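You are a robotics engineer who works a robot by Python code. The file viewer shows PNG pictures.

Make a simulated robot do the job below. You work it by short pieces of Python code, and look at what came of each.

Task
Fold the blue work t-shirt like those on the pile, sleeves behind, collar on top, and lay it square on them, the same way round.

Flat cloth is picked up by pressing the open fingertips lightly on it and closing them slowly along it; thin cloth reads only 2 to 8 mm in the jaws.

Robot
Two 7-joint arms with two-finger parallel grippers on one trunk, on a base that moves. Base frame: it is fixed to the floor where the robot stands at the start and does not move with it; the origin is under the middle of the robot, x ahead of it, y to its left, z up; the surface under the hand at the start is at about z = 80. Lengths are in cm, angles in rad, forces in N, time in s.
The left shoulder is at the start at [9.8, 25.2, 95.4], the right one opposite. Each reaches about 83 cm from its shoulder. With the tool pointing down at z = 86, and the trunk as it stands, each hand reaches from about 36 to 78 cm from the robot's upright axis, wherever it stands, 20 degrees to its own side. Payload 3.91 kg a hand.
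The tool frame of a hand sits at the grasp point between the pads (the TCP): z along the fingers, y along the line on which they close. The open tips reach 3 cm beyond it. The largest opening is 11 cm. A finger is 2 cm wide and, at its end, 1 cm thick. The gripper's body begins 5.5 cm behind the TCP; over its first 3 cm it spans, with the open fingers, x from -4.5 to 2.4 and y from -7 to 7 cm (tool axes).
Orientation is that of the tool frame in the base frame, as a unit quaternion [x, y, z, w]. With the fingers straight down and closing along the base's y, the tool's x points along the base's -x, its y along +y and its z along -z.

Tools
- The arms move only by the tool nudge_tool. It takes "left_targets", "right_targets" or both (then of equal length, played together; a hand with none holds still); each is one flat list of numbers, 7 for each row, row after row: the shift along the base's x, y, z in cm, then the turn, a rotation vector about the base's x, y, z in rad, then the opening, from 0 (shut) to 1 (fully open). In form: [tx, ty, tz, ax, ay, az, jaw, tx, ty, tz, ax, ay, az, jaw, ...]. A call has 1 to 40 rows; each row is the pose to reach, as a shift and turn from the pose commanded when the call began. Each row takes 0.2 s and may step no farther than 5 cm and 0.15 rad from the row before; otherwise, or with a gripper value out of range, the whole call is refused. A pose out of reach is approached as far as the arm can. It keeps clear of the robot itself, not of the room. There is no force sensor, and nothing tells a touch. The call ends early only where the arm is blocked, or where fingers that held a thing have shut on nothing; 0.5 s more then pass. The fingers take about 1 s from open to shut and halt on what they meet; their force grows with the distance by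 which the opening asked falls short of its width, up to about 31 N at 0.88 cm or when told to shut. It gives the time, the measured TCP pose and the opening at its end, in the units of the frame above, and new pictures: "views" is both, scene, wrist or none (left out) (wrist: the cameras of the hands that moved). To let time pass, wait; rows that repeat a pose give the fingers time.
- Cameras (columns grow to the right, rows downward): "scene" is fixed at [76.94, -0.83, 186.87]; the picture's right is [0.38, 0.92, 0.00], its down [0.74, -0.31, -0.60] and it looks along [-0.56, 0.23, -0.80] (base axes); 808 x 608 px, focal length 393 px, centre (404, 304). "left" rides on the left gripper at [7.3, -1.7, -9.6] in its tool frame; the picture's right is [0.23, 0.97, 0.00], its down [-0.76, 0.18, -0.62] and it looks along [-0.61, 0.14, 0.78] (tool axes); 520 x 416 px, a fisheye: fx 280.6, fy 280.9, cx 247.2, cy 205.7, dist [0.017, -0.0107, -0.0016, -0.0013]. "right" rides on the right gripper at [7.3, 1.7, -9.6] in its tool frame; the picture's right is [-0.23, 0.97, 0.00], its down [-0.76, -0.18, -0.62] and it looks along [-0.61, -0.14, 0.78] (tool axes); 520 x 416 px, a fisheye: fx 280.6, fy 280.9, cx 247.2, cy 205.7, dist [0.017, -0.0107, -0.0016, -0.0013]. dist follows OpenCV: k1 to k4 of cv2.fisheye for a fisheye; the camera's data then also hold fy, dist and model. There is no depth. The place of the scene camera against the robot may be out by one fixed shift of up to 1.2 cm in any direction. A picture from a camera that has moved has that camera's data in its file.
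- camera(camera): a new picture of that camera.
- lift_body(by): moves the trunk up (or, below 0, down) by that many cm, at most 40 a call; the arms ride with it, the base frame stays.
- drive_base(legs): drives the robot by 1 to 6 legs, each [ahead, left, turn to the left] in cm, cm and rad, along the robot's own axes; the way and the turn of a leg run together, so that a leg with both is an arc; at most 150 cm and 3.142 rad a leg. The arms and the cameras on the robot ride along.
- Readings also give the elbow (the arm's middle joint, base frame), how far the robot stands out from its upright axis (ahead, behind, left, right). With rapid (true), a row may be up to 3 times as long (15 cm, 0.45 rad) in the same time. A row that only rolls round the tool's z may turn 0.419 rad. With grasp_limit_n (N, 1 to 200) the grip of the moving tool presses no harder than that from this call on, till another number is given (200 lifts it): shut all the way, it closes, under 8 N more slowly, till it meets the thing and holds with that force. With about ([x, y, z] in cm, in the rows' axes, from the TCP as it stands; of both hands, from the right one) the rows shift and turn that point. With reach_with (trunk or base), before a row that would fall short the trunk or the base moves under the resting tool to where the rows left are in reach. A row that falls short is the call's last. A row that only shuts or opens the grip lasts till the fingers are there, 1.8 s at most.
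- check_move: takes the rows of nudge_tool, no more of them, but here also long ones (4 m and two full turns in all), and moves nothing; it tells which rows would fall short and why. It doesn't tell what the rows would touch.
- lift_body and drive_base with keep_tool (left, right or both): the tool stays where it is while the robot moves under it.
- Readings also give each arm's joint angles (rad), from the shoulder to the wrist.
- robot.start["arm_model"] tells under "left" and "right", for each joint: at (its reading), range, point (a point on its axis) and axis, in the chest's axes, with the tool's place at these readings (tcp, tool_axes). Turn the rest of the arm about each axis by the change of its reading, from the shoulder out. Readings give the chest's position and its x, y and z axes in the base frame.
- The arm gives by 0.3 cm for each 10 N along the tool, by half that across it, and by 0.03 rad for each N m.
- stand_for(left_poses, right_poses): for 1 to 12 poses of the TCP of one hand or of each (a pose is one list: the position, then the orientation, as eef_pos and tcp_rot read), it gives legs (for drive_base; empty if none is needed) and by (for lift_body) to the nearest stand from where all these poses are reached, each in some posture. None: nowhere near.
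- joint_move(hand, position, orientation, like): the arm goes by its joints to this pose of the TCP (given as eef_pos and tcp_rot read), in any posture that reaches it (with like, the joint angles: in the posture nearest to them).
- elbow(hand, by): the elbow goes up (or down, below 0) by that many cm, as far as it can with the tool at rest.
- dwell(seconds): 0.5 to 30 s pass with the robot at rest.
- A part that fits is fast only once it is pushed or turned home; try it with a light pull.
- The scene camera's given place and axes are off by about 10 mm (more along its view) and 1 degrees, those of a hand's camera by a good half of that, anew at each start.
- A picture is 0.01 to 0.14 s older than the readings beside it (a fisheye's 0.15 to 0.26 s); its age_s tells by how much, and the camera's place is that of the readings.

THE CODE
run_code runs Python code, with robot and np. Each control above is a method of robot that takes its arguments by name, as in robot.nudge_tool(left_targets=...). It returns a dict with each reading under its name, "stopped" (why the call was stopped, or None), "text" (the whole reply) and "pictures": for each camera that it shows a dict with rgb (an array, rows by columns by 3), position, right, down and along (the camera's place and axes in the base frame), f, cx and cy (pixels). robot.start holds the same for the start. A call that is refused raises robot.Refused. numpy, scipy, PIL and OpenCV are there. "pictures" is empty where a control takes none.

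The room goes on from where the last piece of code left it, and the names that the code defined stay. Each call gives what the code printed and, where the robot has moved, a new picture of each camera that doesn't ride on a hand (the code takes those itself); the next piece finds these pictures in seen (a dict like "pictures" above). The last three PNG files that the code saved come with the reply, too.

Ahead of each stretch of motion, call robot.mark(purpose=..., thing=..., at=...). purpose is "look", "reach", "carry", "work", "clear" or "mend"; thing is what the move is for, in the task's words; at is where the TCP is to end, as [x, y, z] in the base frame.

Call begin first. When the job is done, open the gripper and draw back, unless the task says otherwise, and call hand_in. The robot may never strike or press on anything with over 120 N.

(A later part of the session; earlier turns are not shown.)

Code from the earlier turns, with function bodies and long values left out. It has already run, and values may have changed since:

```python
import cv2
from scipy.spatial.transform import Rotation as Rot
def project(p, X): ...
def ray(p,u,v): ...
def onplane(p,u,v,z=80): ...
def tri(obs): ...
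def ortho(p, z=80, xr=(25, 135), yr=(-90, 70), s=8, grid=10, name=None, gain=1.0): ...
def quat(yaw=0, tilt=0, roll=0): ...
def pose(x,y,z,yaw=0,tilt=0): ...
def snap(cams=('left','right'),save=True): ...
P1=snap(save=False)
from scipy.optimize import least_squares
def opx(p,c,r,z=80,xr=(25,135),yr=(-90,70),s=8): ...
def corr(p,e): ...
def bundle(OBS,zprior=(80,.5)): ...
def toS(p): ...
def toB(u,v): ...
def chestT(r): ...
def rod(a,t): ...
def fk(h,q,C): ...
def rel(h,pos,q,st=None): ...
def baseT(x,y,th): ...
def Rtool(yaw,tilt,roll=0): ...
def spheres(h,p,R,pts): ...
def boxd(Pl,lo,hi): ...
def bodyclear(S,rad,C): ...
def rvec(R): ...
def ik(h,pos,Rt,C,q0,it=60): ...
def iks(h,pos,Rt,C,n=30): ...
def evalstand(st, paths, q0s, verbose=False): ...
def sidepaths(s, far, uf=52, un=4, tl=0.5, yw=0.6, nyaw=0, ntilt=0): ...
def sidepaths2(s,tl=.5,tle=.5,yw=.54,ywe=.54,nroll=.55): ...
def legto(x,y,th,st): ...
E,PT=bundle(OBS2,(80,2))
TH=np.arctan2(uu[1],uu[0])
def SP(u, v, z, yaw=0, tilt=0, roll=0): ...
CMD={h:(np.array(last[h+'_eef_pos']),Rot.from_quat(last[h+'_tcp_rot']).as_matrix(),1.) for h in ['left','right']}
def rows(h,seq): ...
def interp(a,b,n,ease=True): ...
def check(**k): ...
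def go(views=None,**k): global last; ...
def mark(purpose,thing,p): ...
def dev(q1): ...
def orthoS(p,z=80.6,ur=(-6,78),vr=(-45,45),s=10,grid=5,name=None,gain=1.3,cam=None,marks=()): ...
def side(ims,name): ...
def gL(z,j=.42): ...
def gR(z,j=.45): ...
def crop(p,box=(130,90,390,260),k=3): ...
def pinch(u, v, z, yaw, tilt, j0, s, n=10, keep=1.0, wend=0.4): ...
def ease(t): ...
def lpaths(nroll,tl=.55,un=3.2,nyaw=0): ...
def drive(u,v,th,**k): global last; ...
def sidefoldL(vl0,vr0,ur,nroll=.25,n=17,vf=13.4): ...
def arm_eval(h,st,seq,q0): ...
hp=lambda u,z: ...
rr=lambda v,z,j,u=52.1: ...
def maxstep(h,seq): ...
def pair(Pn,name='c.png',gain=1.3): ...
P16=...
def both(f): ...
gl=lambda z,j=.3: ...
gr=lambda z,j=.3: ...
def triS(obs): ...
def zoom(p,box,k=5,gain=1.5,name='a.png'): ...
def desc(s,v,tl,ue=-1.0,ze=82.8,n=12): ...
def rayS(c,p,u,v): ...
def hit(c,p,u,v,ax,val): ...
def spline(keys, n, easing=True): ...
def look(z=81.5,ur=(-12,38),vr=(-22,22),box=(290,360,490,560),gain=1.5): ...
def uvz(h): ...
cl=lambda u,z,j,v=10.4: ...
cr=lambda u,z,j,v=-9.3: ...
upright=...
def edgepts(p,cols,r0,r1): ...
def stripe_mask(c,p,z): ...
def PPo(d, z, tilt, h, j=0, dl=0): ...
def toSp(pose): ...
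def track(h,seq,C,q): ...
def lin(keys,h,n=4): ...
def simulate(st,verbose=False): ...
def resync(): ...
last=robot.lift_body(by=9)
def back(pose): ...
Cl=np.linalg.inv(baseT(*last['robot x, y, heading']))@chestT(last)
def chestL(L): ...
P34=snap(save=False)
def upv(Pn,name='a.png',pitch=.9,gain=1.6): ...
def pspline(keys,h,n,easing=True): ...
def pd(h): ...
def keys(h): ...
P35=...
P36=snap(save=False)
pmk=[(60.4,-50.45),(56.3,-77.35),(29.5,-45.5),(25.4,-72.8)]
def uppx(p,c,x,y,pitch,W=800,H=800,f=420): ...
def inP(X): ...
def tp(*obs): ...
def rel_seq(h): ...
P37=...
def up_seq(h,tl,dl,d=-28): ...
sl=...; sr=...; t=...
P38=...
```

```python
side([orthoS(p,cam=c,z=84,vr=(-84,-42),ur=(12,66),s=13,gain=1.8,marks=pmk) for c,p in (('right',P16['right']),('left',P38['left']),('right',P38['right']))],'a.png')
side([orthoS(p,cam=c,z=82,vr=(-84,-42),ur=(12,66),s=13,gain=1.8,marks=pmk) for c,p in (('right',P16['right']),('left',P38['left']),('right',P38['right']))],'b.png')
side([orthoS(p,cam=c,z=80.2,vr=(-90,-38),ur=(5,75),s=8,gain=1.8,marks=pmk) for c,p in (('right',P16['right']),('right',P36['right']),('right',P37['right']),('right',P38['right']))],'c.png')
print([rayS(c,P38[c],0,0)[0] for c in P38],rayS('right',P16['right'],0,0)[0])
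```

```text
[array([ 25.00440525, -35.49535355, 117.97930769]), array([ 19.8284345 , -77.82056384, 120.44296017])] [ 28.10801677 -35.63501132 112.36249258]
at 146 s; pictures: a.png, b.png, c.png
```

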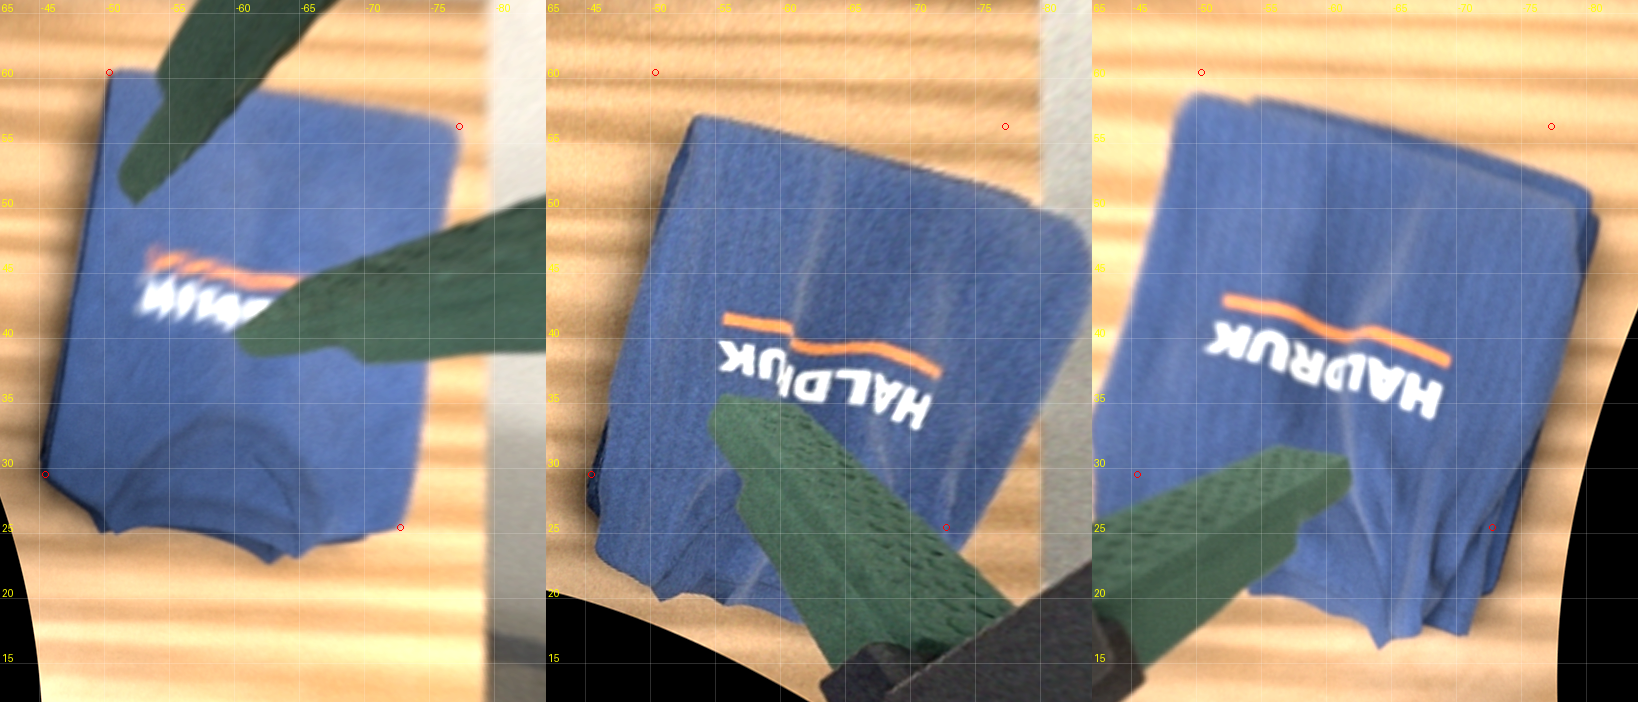

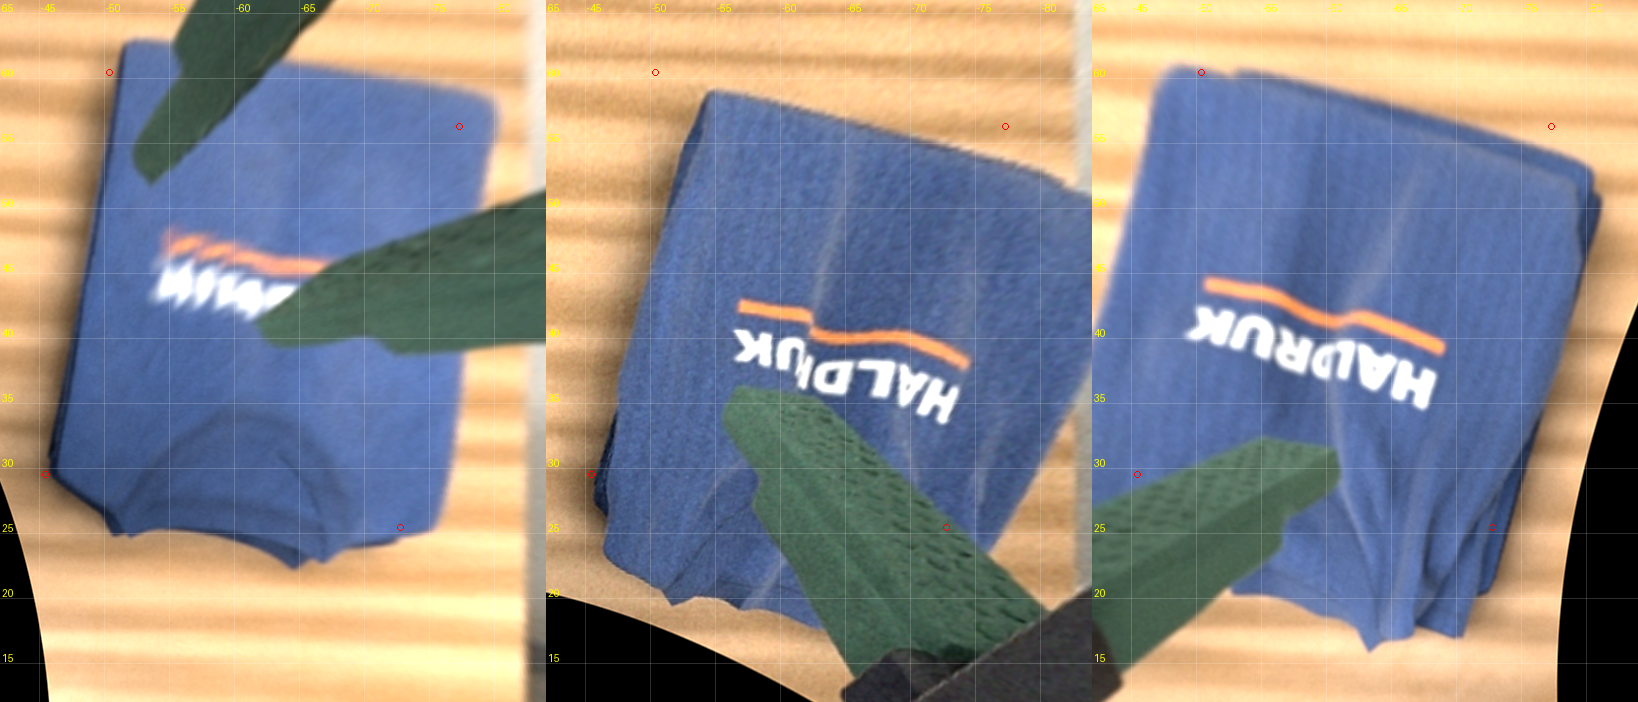

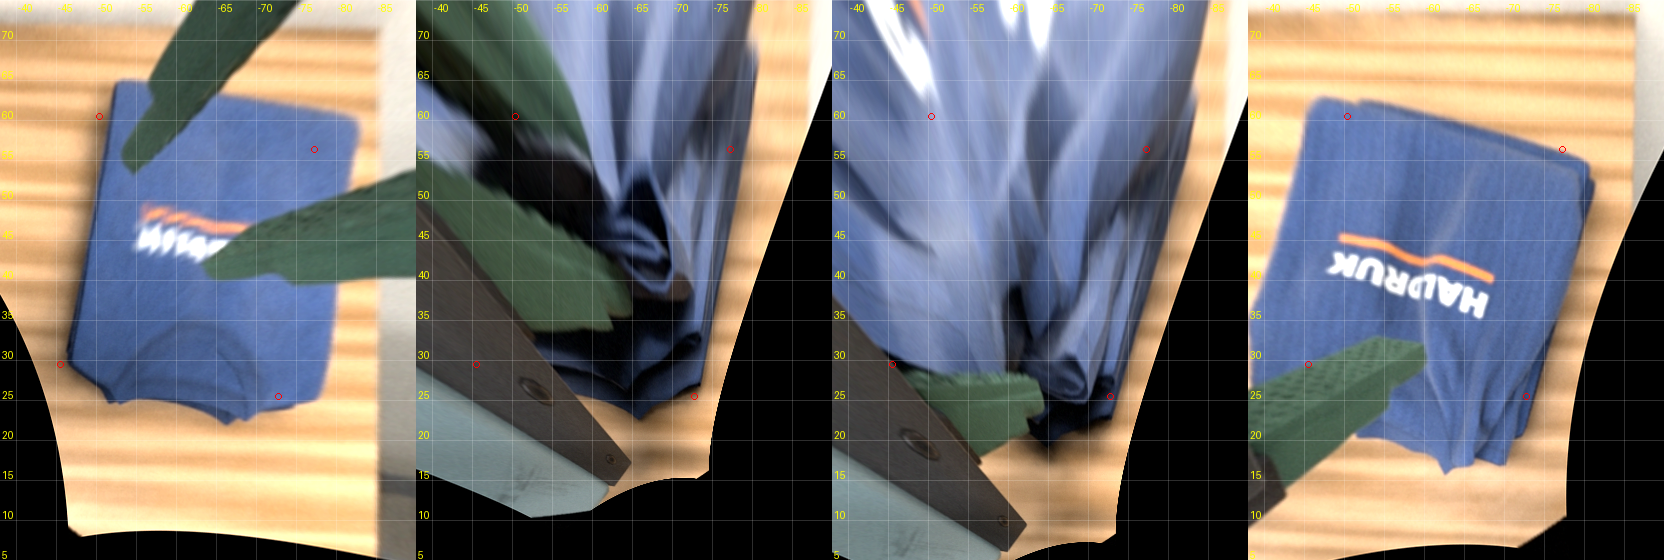

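```python
def table_edges(c,p,far_v,right_u):
    s=8; ur=(0,80); vr=(-95,-25)
    im=np.array(orthoS(p,cam=c,z=80.15,ur=ur,vr=vr,s=s,gain=1,grid=1000)).astype(float)
    sat=cv2.GaussianBlur((im[...,0]-im[...,2])/(im.sum(2)+1),(0,0),1.5); out=[]
    for v in far_v:
        col=sat[int((80-77)*s):int((80-67)*s),int((-25-v)*s)]; k=np.argmax(np.diff(col)); out.append(('far',77-(k+1)/s,v))
    for u in right_u:
        row=sat[int((80-u)*s),int((-25+81.5)*s):int((-25+90)*s)]; k=np.argmin(np.diff(row)); out.append(('right',u,-81.5-(k+1)/s))
    return out
for nm,c,p,fv,ru in (('16R','right',P16['right'],[-30,-40,-48,-78,-82],[15,22,28,66,69]),('1R','right',P1['right'],[-30,-40,-50],[5,15,25]),('38L','left',P38['left'],[-40,-50,-60,-70,-80],[66,68,70]),('38R','right',P38['right'],[-40,-50,-60,-70,-80],[50,58,64,70]),('34L','left',P34['left'],[-48,-50],[52,55]),('34R','right',P34['right'],[-80,-83],[])):
    print(nm,[(a,round(b,1),round(d,1)) for a,b,d in table_edges(c,p,fv,ru)])
zoom(P38['left'],(0,60,290,290),k=5,gain=1.8,name='a.png'); zoom(P38['right'],(190,10,480,250),k=5,gain=1.8,name='b.png')
```

```text
16R [('far', np.float64(72.1), -30), ('far', np.float64(72.0), -40), ('far', np.float64(72.0), -48), ('far', np.float64(71.4), -78), ('far', np.float64(71.2), -82), ('right', 15, np.float64(-85.9)), ('right', 22, np.float64(-85.4)), ('right', 28, np.float64(-85.5)), ('right', 66, np.float64(-85.1)), ('right', 69, np.float64(-85.4))]
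1R [('far', np.float64(73.5), -30), ('far', np.float64(72.1), -40), ('far', np.float64(70.9), -50), ('right', 5, np.float64(-86.0)), ('right', 15, np.float64(-86.0)), ('right', 25, np.float64(-85.9))]
38L [('far', np.float64(71.6), -40), ('far', np.float64(71.6), -50), ('far', np.float64(71.6), -60), ('far', np.float64(71.6), -70), ('far', np.float64(71.6), -80), ('right', 66, np.float64(-85.0)), ('right', 68, np.float64(-85.0)), ('right', 70, np.float64(-85.0))]
38R [('far', np.float64(73.4), -40), ('far', np.float64(73.5), -50), ('far', np.float64(73.5), -60), ('far', np.float64(73.4), -70), ('far', np.float64(73.2), -80), ('right', 50, np.float64(-86.1)), ('right', 58, np.float64(-86.2)), ('right', 64, np.float64(-86.2)), ('right', 70, np.float64(-86.5))]
34L [('far', np.float64(71.0), -48), ('far', np.float64(71.1), -50), ('right', 52, np.float64(-85.5)), ('right', 55, np.float64(-85.8))]
34R [('far', np.float64(71.8), -80), ('far', np.float64(71.6), -83)]
at 146 s; pictures: a.png, b.png
```

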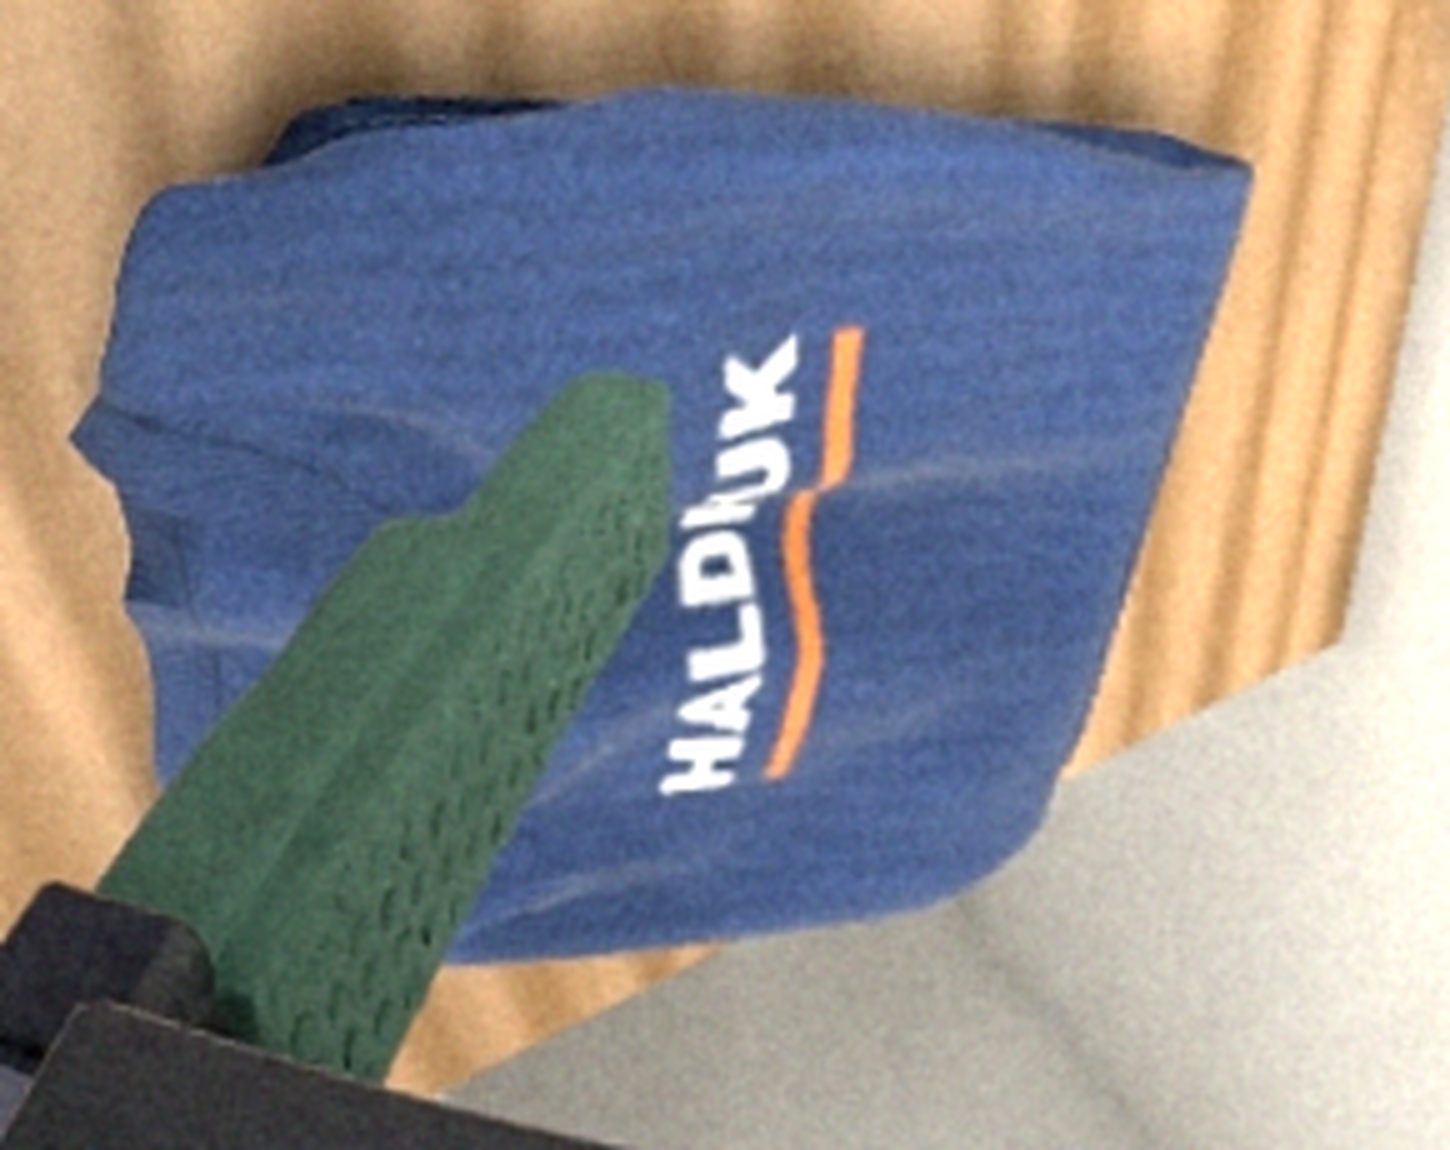

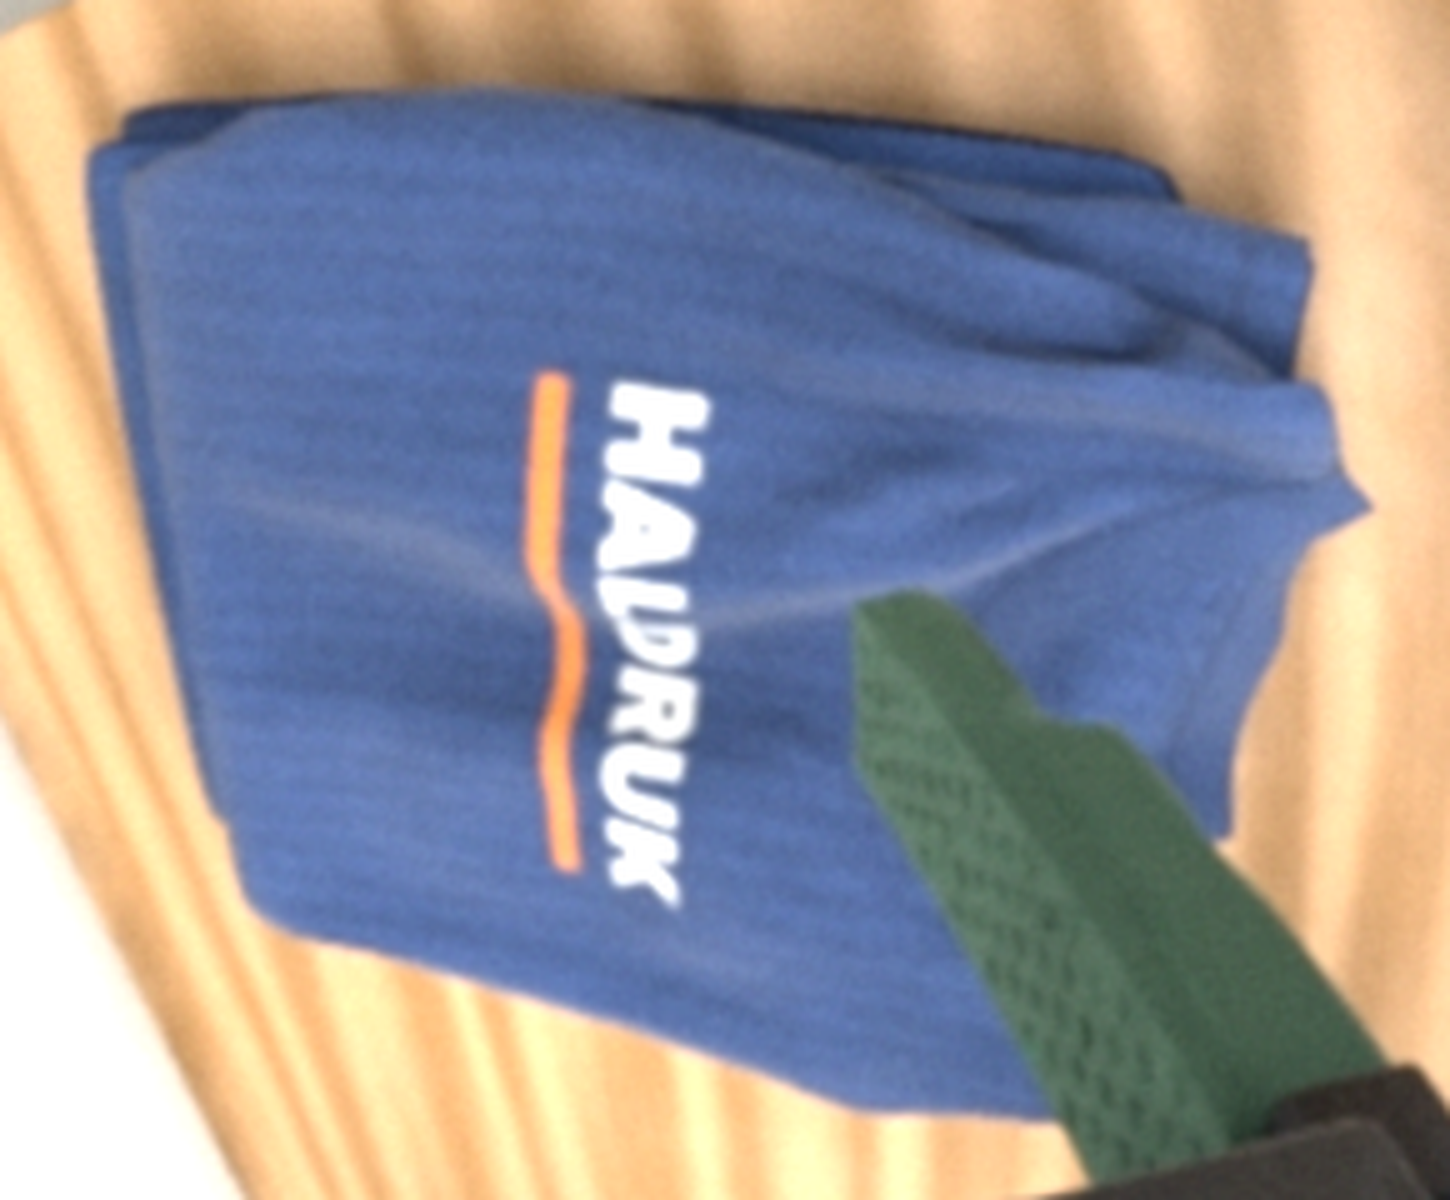

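```python
zl=lambda x,y:(x/5-.4,y/5+60-.4); zr=lambda x,y:(x/5+190-.4,y/5+10-.4)
cs={'stripeL':(zl(850,330),zr(567,870)),'stripeR':(zl(775,776),zr(553,373)),'K1':(zl(796,340),zr(610,885)),'K2':(zl(725,362),zr(675,905)),'H1':(zl(662,792),zr(710,395)),'H2':(zl(735,785),zr(612,383)),'collar':(zl(125,602),zr(1228,838))}
qL=corr(P38['left'],E['left']); qR=corr(P38['right'],E['right'])
te=[(k,project(qR,np.r_[toB(a,b),80.15])) for k,a,b in table_edges('right',P38['right'],[-40,-50,-60,-70,-80],[50,58,64,70])]
def f(e):
    q=corr(qR,e); r=[]
    for k,uv in te:
        s=toS(onplane(q,*uv,80.15)); r.append((s[0]-71.6 if k=='far' else s[1]+85.1)/.15)
    for a,b in cs.values(): r+=list(np.concatenate(tri([(qL,*a),(q,*b)])[1])/.5) if False else list((project(q,tri([(qL,*a),(q,*b)])[0])-b)/.5)
    return np.r_[r,e[:3]/.5,e[3:]/.012]
s=least_squares(f,np.zeros(6)); print(np.round(s.x,3),np.round(s.fun,1)); qR2=corr(qR,s.x)
S3=lambda X:np.round(np.r_[toS(X),X[2]],1)
for k,(a,b) in cs.items(): X=tri([(qL,*a),(qR2,*b)])[0]; print(k,S3(X))
print('pile upper far right',[S3(onplane(qR2,*zr(88,150),z)) for z in (83,84)],'lower far right',[S3(onplane(qR2,*zr(128,112),z)) for z in (81,82)])
print('pile near right',[S3(onplane(qR2,*zr(1150,162),z)) for z in (81.3,83.5)],'near left',[S3(onplane(qL,*zl(310,103),z)) for z in (81.3,83.5)])
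print('pile far edge',[S3(onplane(qR2,*zr(*p),83.7)) for p in ((92,250),(150,520),(215,810))],[S3(onplane(qL,*zl(*p),83.7)) for p in ((1140,555),(1090,700))])
print('shirt far edge',[[S3(onplane(qR2,*zr(*p),z)) for z in (86.5,88)] for p in ((130,230),(185,520),(245,895))],[S3(onplane(qL,*zl(1252,168),z)) for z in (86.5,88)])
print('neck tips',S3(onplane(qR2,*zr(1373,510),84.5)),S3(onplane(qL,*zl(70,438),84.5)),'corners',S3(onplane(qR2,*zr(1308,243),84.5)),S3(onplane(qL,*zl(160,190),84.5)))
# before, in the same way
print('before: near corners',S3(onplane(corr(P35['right'],E['right']),*opx(corr(P35['right'],E['right']),0,0,z=84,xr=(0,toB(24,-73.5)[0]),yr=(0,toB(24,-73.5)[1])),81.3)))
side([orthoS(qL,z=84,vr=(-86,-42),ur=(12,66),s=16,gain=1.8,marks=pmk),orthoS(qR2,z=84,vr=(-86,-42),ur=(12,66),s=16,gain=1.8,marks=pmk)],'a.png')
```

```text
[ 0.036 -0.231  0.419 -0.01   0.02   0.001] [-1.   0.2  0.7  0.3 -0.  -0.3 -0.1  0.6 -0.3  0.2 -0.1 -0.3 -0.   1.3
 -0.3  0.9 -0.2 -1.2  0.1 -1.1  0.1  0.2  0.   0.1 -0.5  0.8 -0.8  1.6
  0.1]
stripeL [ 40.1 -53.9  87. ]
stripeR [ 36.3 -69.7  86.4]
K1 [ 38.5 -53.6  87.2]
K2 [ 36.2 -53.3  87.7]
H1 [ 32.4 -68.4  86.1]
H2 [ 34.8 -69.2  86.5]
collar [ 19.7 -54.9  85.4]
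pile upper far right [array([ 51.1, -79.7,  83. ]), array([ 50.3, -79.6,  84. ])] lower far right [array([ 50.6, -80.4,  81. ]), array([ 49.8, -80.4,  82. ])]
pile near right [array([ 20.5, -72.3,  81.3]), array([ 20.4, -72.6,  83.5])] near left [array([ 27.8, -45.7,  81.3]), array([ 27.7, -45.1,  83.5])]
pile far edge [array([ 52. , -76.4,  83.7]), array([ 54.3, -66.6,  83.7]), array([ 57.2, -54.1,  83.7])] [array([ 53.9, -69.5,  83.7]), array([ 51.8, -76.4,  83.7])]
shirt far edge [[array([ 47.9, -76.7,  86.5]), array([ 46.6, -76.8,  88. ])], [array([ 50.3, -67.3,  86.5]), array([ 48.9, -67.7,  88. ])], [array([ 54.7, -52. ,  86.5]), array([ 53.2, -53.2,  88. ])]] [array([ 54.7, -52.2,  86.5]), array([ 53.3, -51.4,  88. ])]
neck tips [ 15.7 -64.1  84.5] [ 19.8 -50.6  84.5] corners [ 16.9 -70.7  84.5] [ 23.7 -45.6  84.5]
before: near corners [ 24.9 -73.3  81.3]
at 146 s; pictures: a.png
```

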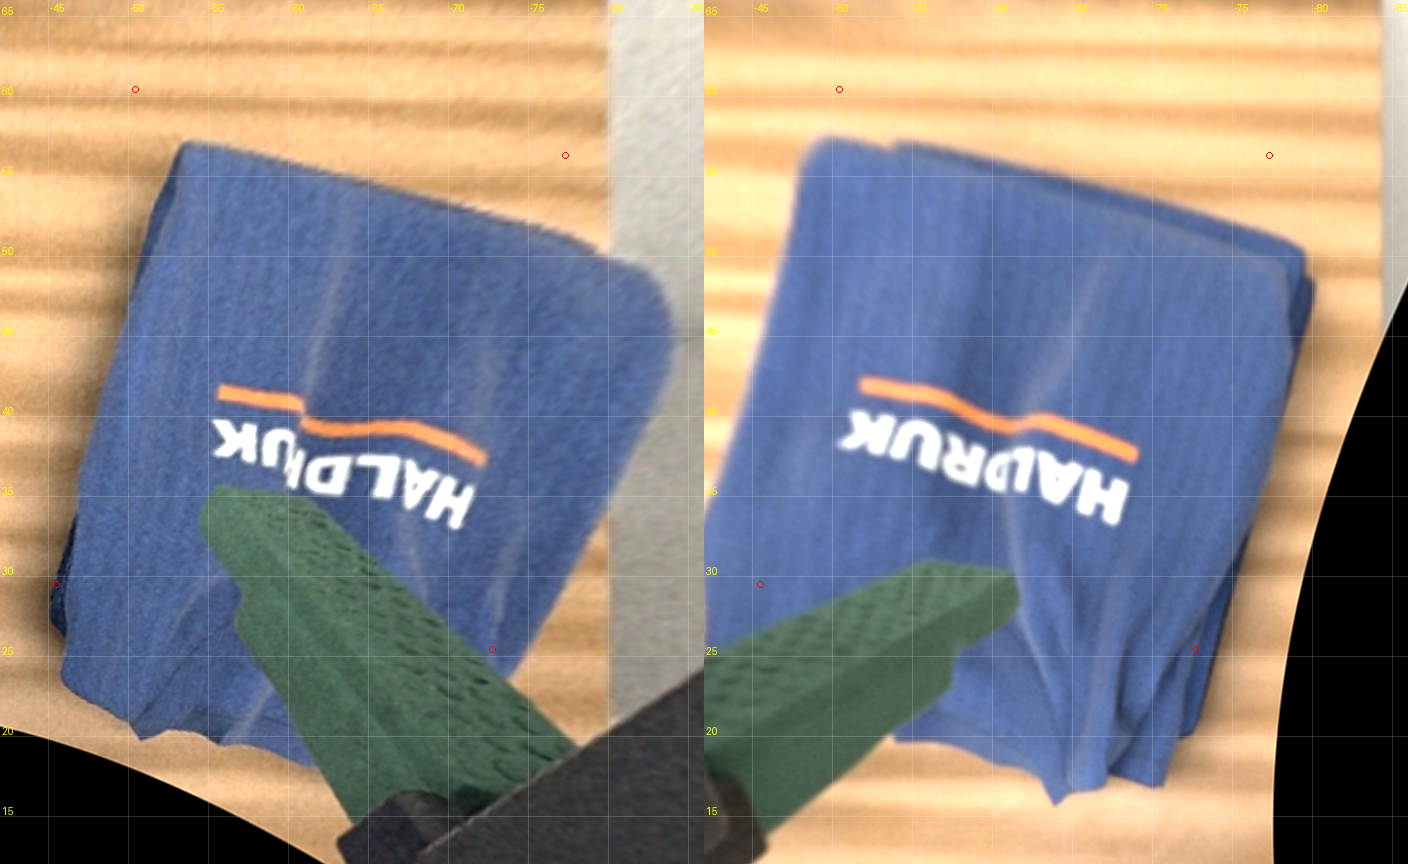

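```python
PH2=np.radians(-14); ax2=np.array([np.cos(PH2),np.sin(PH2)]); lat2=np.array([-ax2[1],ax2[0]]); FAR2=np.array([54.5,-66.5])
def inP2(X): s=toS(X); return np.round([(s-FAR2)@ax2,(s-FAR2)@lat2,X[2]],1)
def upx(p,c,x,y,yaw,pitch,W,H,f):
    q=corr(p,E[c]); Rv=rod([0,0,1],TH+yaw)@rod([0,1,0],pitch)
    return project(q,q['position']+50*Rv@np.array([1,-(x-W/2)/f,-(y-H/2)/f]))
q7L=corr(P37['left'],E['left']); q7R=corr(P37['right'],E['right'])
L7=lambda x,y:upx(P37['left'],'left',x,y,-.602,.25,800,600,600); R7=lambda x,y:upx(P37['right'],'right',x,y,.298,.25,800,600,600)
for nm,q,uv,zs in (('hemL',q7L,L7(300,398),(84.5,85.2)),('hemL2',q7L,L7(400,385),(84.5,85.2)),('topL',q7L,L7(268,343),(85.5,86.3)),('pileUpL',q7L,L7(255,407),(83.3,84)),('pileLoL',q7L,L7(250,455),(81,81.7)),('pile neckL',q7L,L7(483,505),(81,81.7)),
                   ('hemR',q7R,R7(508,440),(84.5,85.2)),('hemR bottom',q7R,R7(440,455),(83.5,84.3)),('pileUpR',q7R,R7(592,445),(83.3,84)),('pileLoR',q7R,R7(583,505),(81,81.7)),('pile neckR',q7R,R7(315,527),(81,81.7))):
    print(nm,[inP2(onplane(q,*uv,z)) for z in zs])
print('tri topL',inP2(tri([(q7L,*L7(268,343)),(qL,*zl(160,190))])[0]),'tri hemR',inP2(tri([(q7R,*R7(508,440)),(qR2,*zr(1308,243))])[0]),'tri pile L',inP2(tri([(q7L,*L7(255,407)),(qL,*zl(310,110))])[0]),'tri pile R',inP2(tri([(q7R,*R7(592,445)),(qR2,*zr(1150,162))])[0]))
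side([upright(P37['left'],'left',yaw=-.45,pitch=.35,W=800,H=600,f=1100,gain=2.2),upright(P37['right'],'right',yaw=.12,pitch=.42,W=800,H=600,f=1100,gain=2.2)],'a.png')
```

```text
hemL [array([-34.5,  12.9,  84.5]), array([-36.1,  13.2,  85.2])]
hemL2 [array([-34.6,  10. ,  84.5]), array([-36.2,  10.6,  85.2])]
topL [array([-32.4,  13.4,  85.5]), array([-34.8,  13.7,  86.3])]
pileUpL [array([-31.9,  13.9,  83.3]), array([-33.5,  14. ,  84. ])]
pileLoL [array([-30.6,  14. ,  81. ]), array([-32. ,  14.1,  81.7])]
pile neckL [array([-36.,   8.,  81.]), array([-37. ,   8.5,  81.7])]
hemR [array([-33.9, -13. ,  84.5]), array([-35.2, -13.5,  85.2])]
hemR bottom [array([-33.9, -11. ,  83.5]), array([-35.2, -11.7,  84.3])]
pileUpR [array([-30.7, -14.4,  83.3]), array([-32.1, -14.7,  84. ])]
pileLoR [array([-30.3, -14.2,  81. ]), array([-31.4, -14.5,  81.7])]
pile neckR [array([-35.5,  -7.8,  81. ]), array([-36.3,  -8.4,  81.7])]
tri topL [-35.   13.6  86.4] tri hemR [-35.4 -13.4  85.3] tri pile L [-31.1  13.9  82.9] tri pile R [-31.5 -14.4  83.7]
at 146 s; pictures: a.png
```

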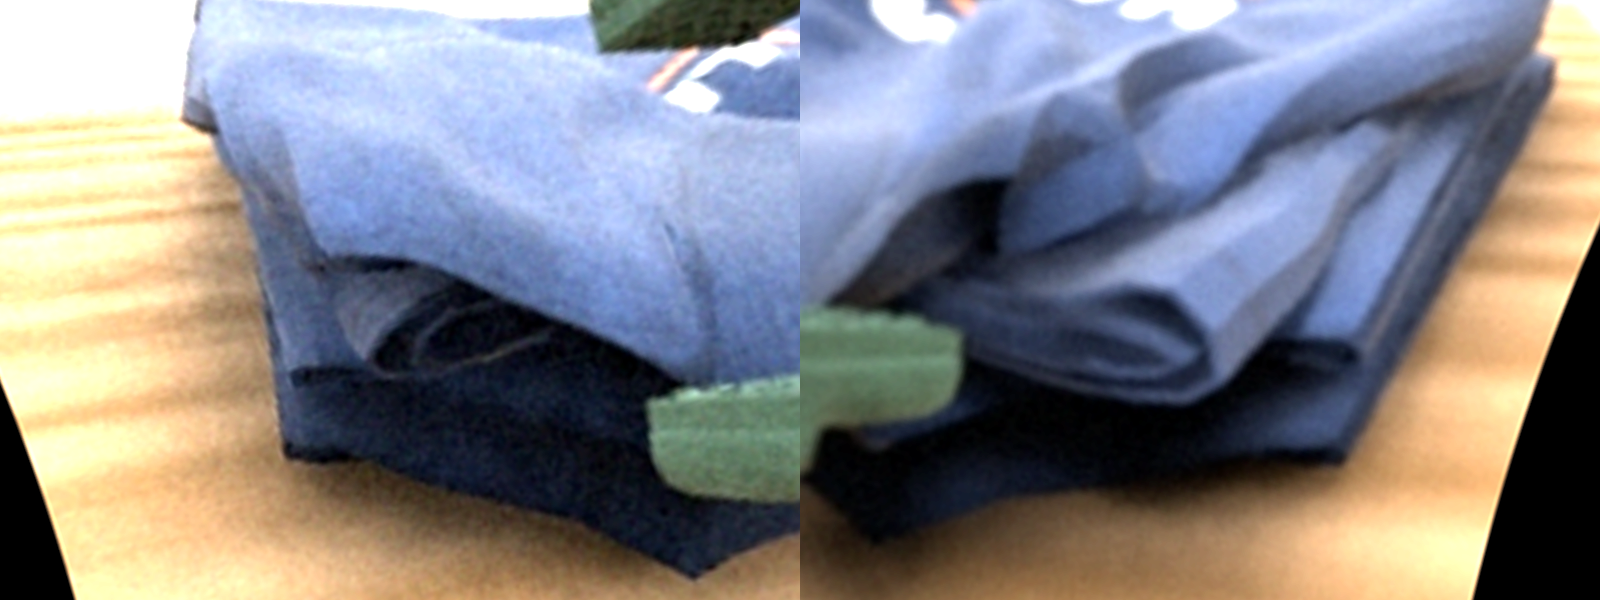

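```python
def PP2(d,lt,z,tilt,h,j=0,yaw=0):
    s=1 if h=='left' else -1; uv=FAR2+d*ax2+lt*lat2
    R=rod([0,0,1],TH+PH2+yaw)@rod([0,1,0],-tilt)@np.diag([-1.,1,-1])@rod([0,0,1],s*np.pi/2)
    return np.r_[toB(*uv),z]-3*R[:,2],R,j
def asp(p): return [float(a) for a in np.r_[p[0],Rot.from_matrix(p[1]).as_quat()]]
for tl in (.55,.75):
    r=robot.stand_for(left_poses=[asp(PP2(d,7.5,86,tl,'left')) for d in (-10,-5)],right_poses=[asp(PP2(d,-7.5,86,tl,'right')) for d in (-10,-5)]); print(tl,r['legs'],r['by'])
    if r['legs']:
        Bq=baseT(*last['robot x, y, heading'])
        for lg in r['legs']: Bq=Bq@baseT(*lg)
        print(toS(Bq[:2,3]),np.arctan2(Bq[1,0],Bq[0,0])-TH)
def sim2(st,tl,verbose=False):
    res={}; C2=baseT(*st)@Cl; Tm=baseT(*toB(*st[:2]),TH+st[2])@np.linalg.inv(baseT(*last['robot x, y, heading']))
    for h,s in (('left',1),('right',-1)):
        a=(Tm[:3,:3]@CMD[h][0]+Tm[:3,3],Tm[:3,:3]@CMD[h][1],0)
        seq=interp(a,PP2(-10,s*7.5,92,tl,h),6)+[PP2(-10,s*7.5,86,tl,h),PP2(-4,s*7.5,86,tl,h)]
        res[h]=track(h,[toSp(x) for x in seq],C2,np.array(last[h+'_joint angles']))
        if verbose:
            for o in res[h][::2]+res[h][-1:]: print(h,np.round(o[0],2),round(o[1],1),np.round(o[4][3]))
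    al=res['left']+res['right']
    return dict(err=max(o[1] for o in al),bench=min((boxd(o[2],np.array([-190,-160,0]),np.array([6.6,-85.6,89]))-o[3]).min() for o in res['right']),
        ext=max(np.linalg.norm(o[4][5]-o[4][1]) for o in al),body=min(bodyclear(o[2],o[3],C2).min() for o in al),
        arms=min((np.linalg.norm(a[2][:,None]-b[2][None],axis=2)-a[3][:,None]-b[3][None]).min() for a,b in zip(res['left'],res['right'])))
for st in [(-14,-43,-.3),(-14,-47,-.25),(-16,-46,-.25),(-13,-49,-.2)]:
    for tl in (.6,.8): print(st,tl,{k:round(float(x),1) for k,x in sim2(st,tl).items()})
```

```text
0.55 [[15.0, -7.5, 0.0]] -10.0
[ -9.45278438 -47.09371348] -0.3738496728892312
0.75 [[7.5, 0.0, 0.0]] -20.0
[-13.69573269 -37.37273669] -0.3738496728892312
(-14, -43, -0.3) 0.6 {'err': 0.0, 'bench': 9.8, 'ext': 61.8, 'body': 0.5, 'arms': 4.0}
(-14, -43, -0.3) 0.8 {'err': 0.0, 'bench': 7.6, 'ext': 60.1, 'body': 0.6, 'arms': 4.0}
(-14, -47, -0.25) 0.6 {'err': 0.0, 'bench': 8.4, 'ext': 60.7, 'body': 0.7, 'arms': 4.0}
(-14, -47, -0.25) 0.8 {'err': 0.0, 'bench': 6.3, 'ext': 58.9, 'body': 0.9, 'arms': 4.0}
(-16, -46, -0.25) 0.6 {'err': 0.0, 'bench': 9.7, 'ext': 62.8, 'body': 0.9, 'arms': 4.0}
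(-16, -46, -0.25) 0.8 {'err': 0.0, 'bench': 7.4, 'ext': 60.9, 'body': 0.9, 'arms': 4.0}
(-13, -49, -0.2) 0.6 {'err': 0.0, 'bench': 7.3, 'ext': 60.1, 'body': 0.5, 'arms': 4.0}
(-13, -49, -0.2) 0.8 {'err': 0.0, 'bench': 5.5, 'ext': 58.2, 'body': 0.8, 'arms': 4.0}
at 146 s; pictures: scene
```

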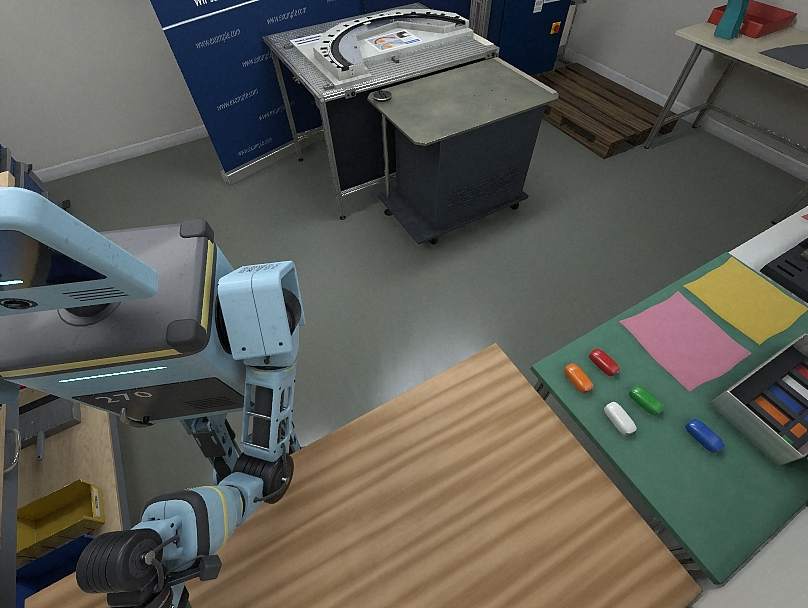

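```python
ST2=(-13.5,-46,-.27)
T=baseT(*last['robot x, y, heading'])@np.linalg.inv(baseT(*toB(*ST2[:2]),TH+ST2[2]))
hov={h:back(PP2(-10.5,s*7.7,95,.6,h,0.)) for h,s in (('left',1),('right',-1))}
sl=interp(CMD['left'],hov['left'],9); sr=interp(CMD['right'],hov['right'],9)
ext={h:[back(PP2(d,s*7.7,z,.6,h)) for d,z in ((-10,86),(-5.5,86))] for h,s in (('left',1),('right',-1))}
print(maxstep('left',sl),maxstep('right',sr))
t=robot.check_move(left_targets=rows('left',sl+ext['left']),right_targets=rows('right',sr+ext['right']))['text']; print(t)
if 'every row' in t:
    mark('mend','folded blue work t-shirt',PP2(-10,-7.7,86,.6,'right')[0])
    go(left=sl,right=sr); print(toS(last['left_elbow']),toS(last['right_elbow']))
    drive(*ST2); print(toS(last['left_elbow']),toS(last['right_elbow']))
    P39=snap(save=False); pair(P39,gain=1.5)
    side([orthoS(P39[c],cam=c,z=84,vr=(-88,-42),ur=(22,72),s=16,gain=1.7,marks=pmk) for c in ('left','right')],'b.png')
```

```text
(np.float64(2.44), np.float64(0.033)) (np.float64(2.4), np.float64(0.029))
every row is in reach
left tip uvz [ 37.57 -51.3   95.02] err [-0.   -0.04  0.02] rot err [-0.002  0.004  0.   ] w 0.0 q [0.798, -0.183, -0.389, 1.454, -0.171, -1.559, -1.143] elb [45.8, -20.2, 100.42]
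right tip uvz [ 32.28 -65.63  95.07] err [-0.07  0.09  0.06] rot err [ 0.    -0.002 -0.   ] w 0.0 q [1.047, 0.264, -0.901, 1.515, 0.387, -1.482, -0.754] elb [38.68, -69.61, 105.49]
t 148.3 chest [18.85, -32.04, 125.39]
[  7.11269435 -26.25811819] [ -6.39328829 -74.31673794]
leg [10.400030454923339, -8.51712376507711, 0.1038496728892313]
left tip uvz [ 46.08 -56.42  94.97] w 0.0
right tip uvz [ 42.37 -71.32  95.03] w 0.0
base uv [-13.60079122 -46.00429542] -0.27484967288923123 t 150.1
[ 13.1752531  -34.52985207] [  4.69409208 -83.72379893]
at 150 s; pictures: scene, c.png, b.png
```

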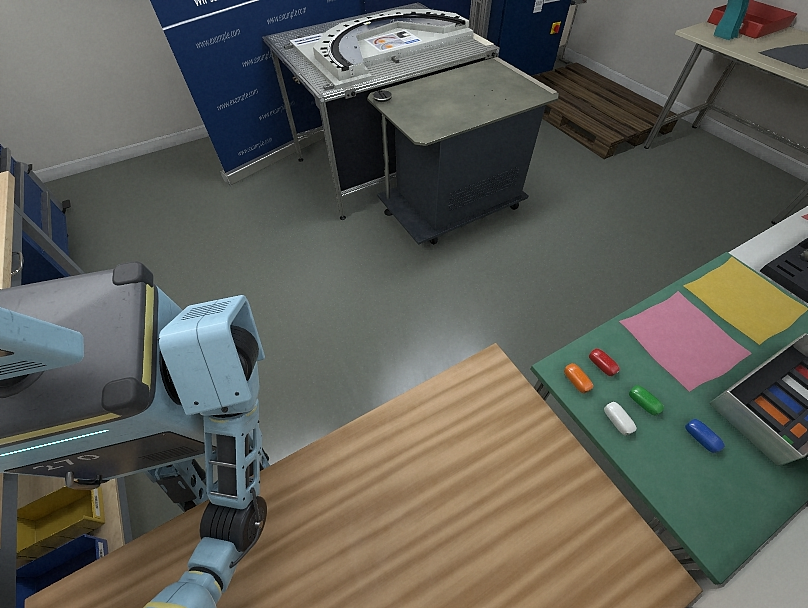

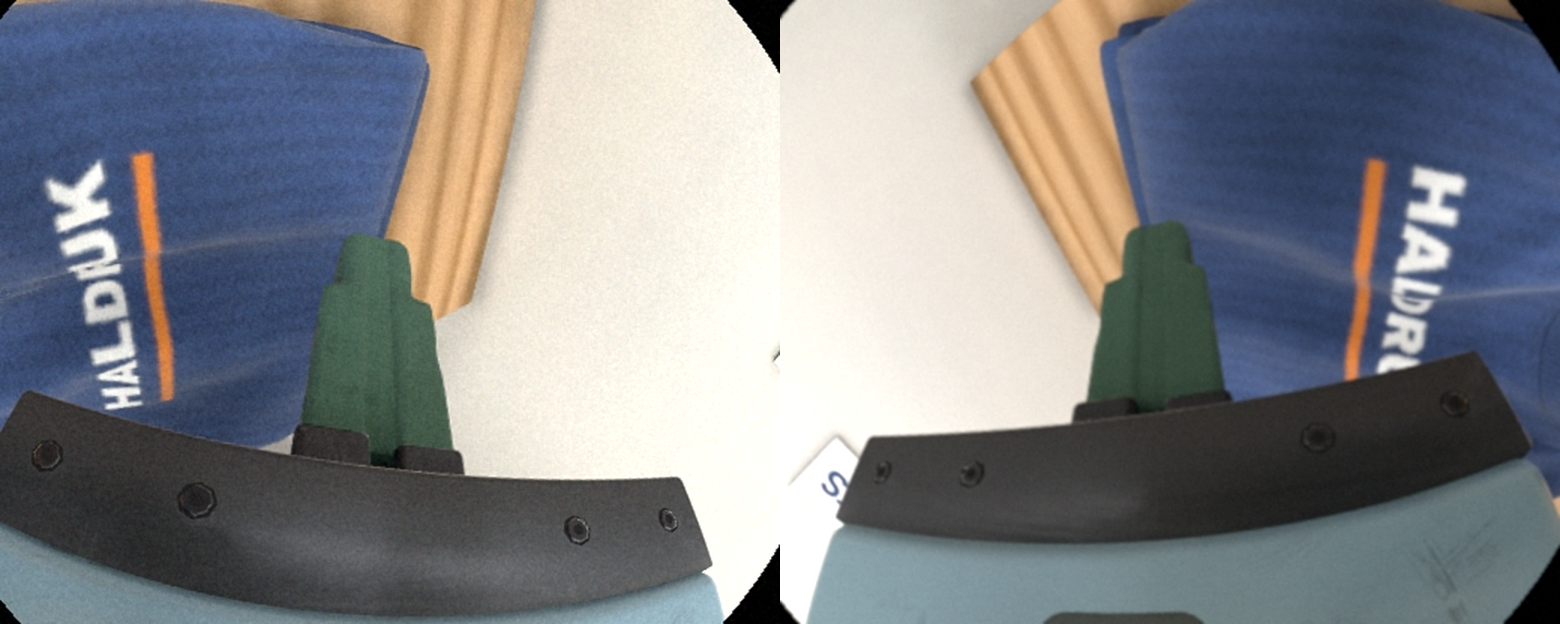

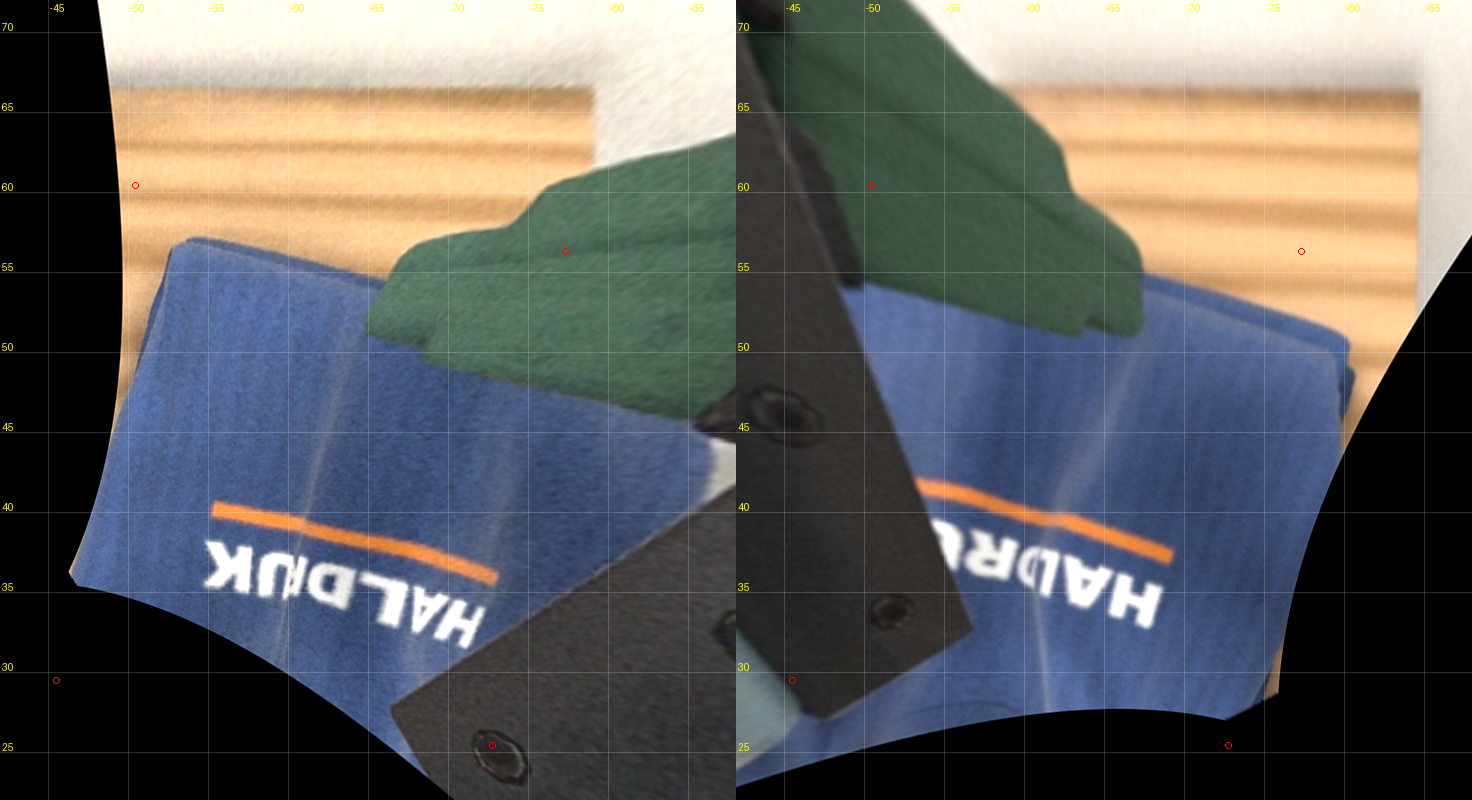

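```python
pl=lambda d,z: PP2(d,7.7,z,.6,'left'); pr=lambda d,z: PP2(d,-7.7,z,.6,'right')
sl=interp(CMD['left'],pl(-9.5,87.4),4)+[pl(-9.5,86.8),pl(-9.5,86.3)]; sr=interp(CMD['right'],pr(-9.5,87.4),4)+[pr(-9.5,86.8),pr(-9.5,86.3)]
go(left=sl,right=sr); print(toS(last['left_elbow']),toS(last['right_elbow']))
P40=snap(save=False); pair(P40,gain=1.6)
```

```text
left tip uvz [ 47.17 -56.7   86.36] err [0.03 0.04 0.06] rot err [-0.004  0.002  0.001] w 0.0 q [0.747, -0.162, -0.407, 1.253, -0.176, -1.307, -1.089] elb [51.81, -26.91, 99.21]
right tip uvz [ 43.4  -71.63  86.43] err [-0.03  0.05  0.12] rot err [ 0.    -0.001 -0.002] w 0.0 q [0.969, 0.227, -0.946, 1.318, 0.318, -1.253, -0.757] elb [49.62, -76.11, 103.3]
t 151.6 chest [27.38, -42.25, 125.41]
[ 12.19581922 -33.69492137] [  3.60509201 -82.18858596]
at 152 s; pictures: scene, c.png
```

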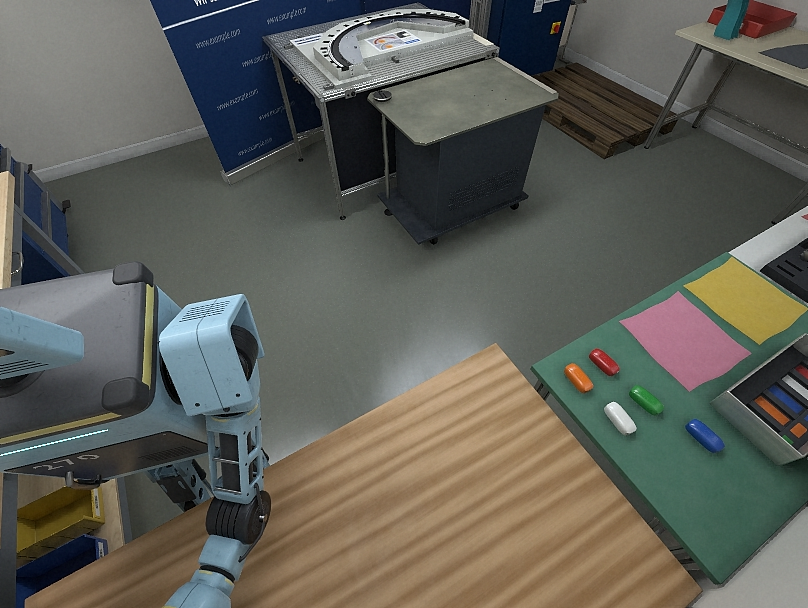

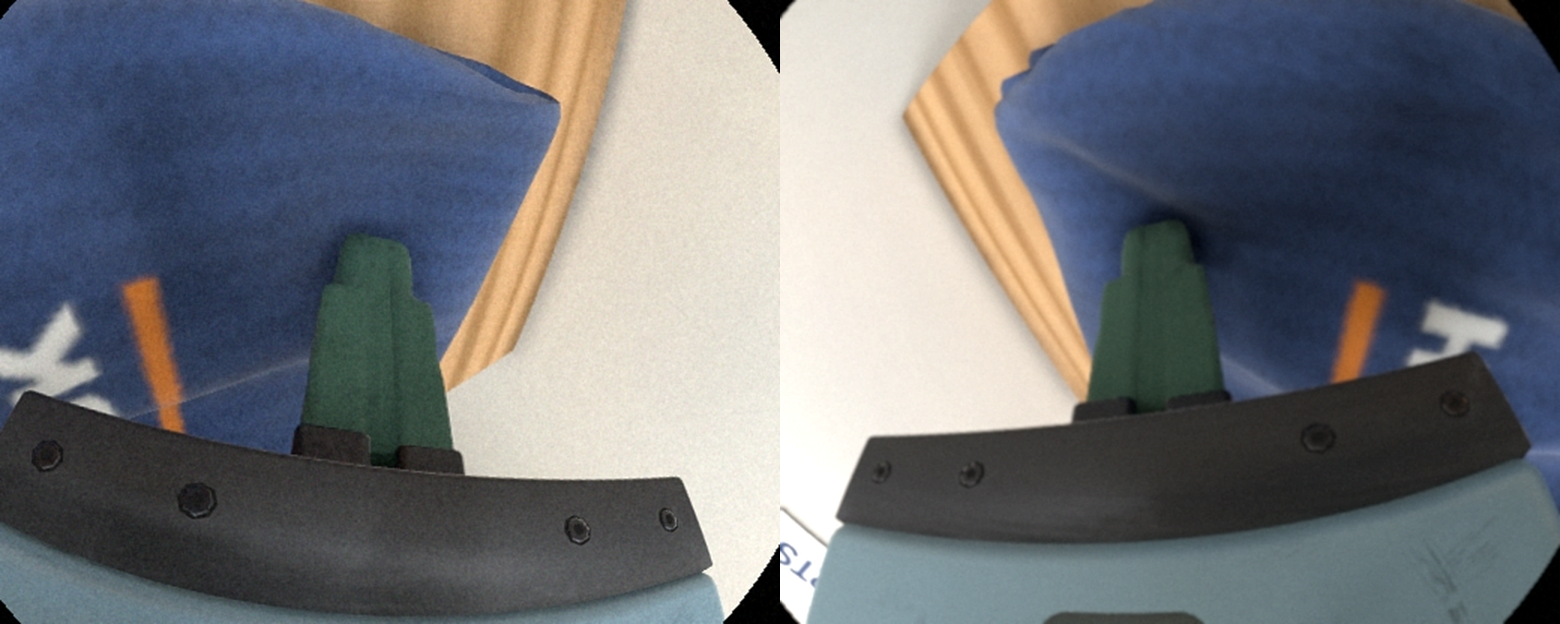

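```python
go(left=[pl(-9.5,85.9),pl(-9.5,85.6)],right=[pr(-9.5,86.1),pr(-9.5,85.9)])
P41=snap(save=False); pair(P41,gain=1.6)
```

```text
left tip uvz [ 47.12 -56.68  85.72] err [-0.02  0.06  0.12] rot err [-0.003  0.002 -0.   ] w 0.0 q [0.742, -0.162, -0.408, 1.239, -0.178, -1.29, -1.084] elb [51.7, -26.9, 99.11]
right tip uvz [ 43.36 -71.63  86.02] err [-0.07  0.05  0.11] rot err [-0.001 -0.002 -0.004] w 0.0 q [0.965, 0.225, -0.949, 1.307, 0.312, -1.243, -0.756] elb [49.59, -76.0, 103.2]
t 152.4 chest [27.34, -42.25, 125.41]
at 153 s; pictures: scene, c.png
```

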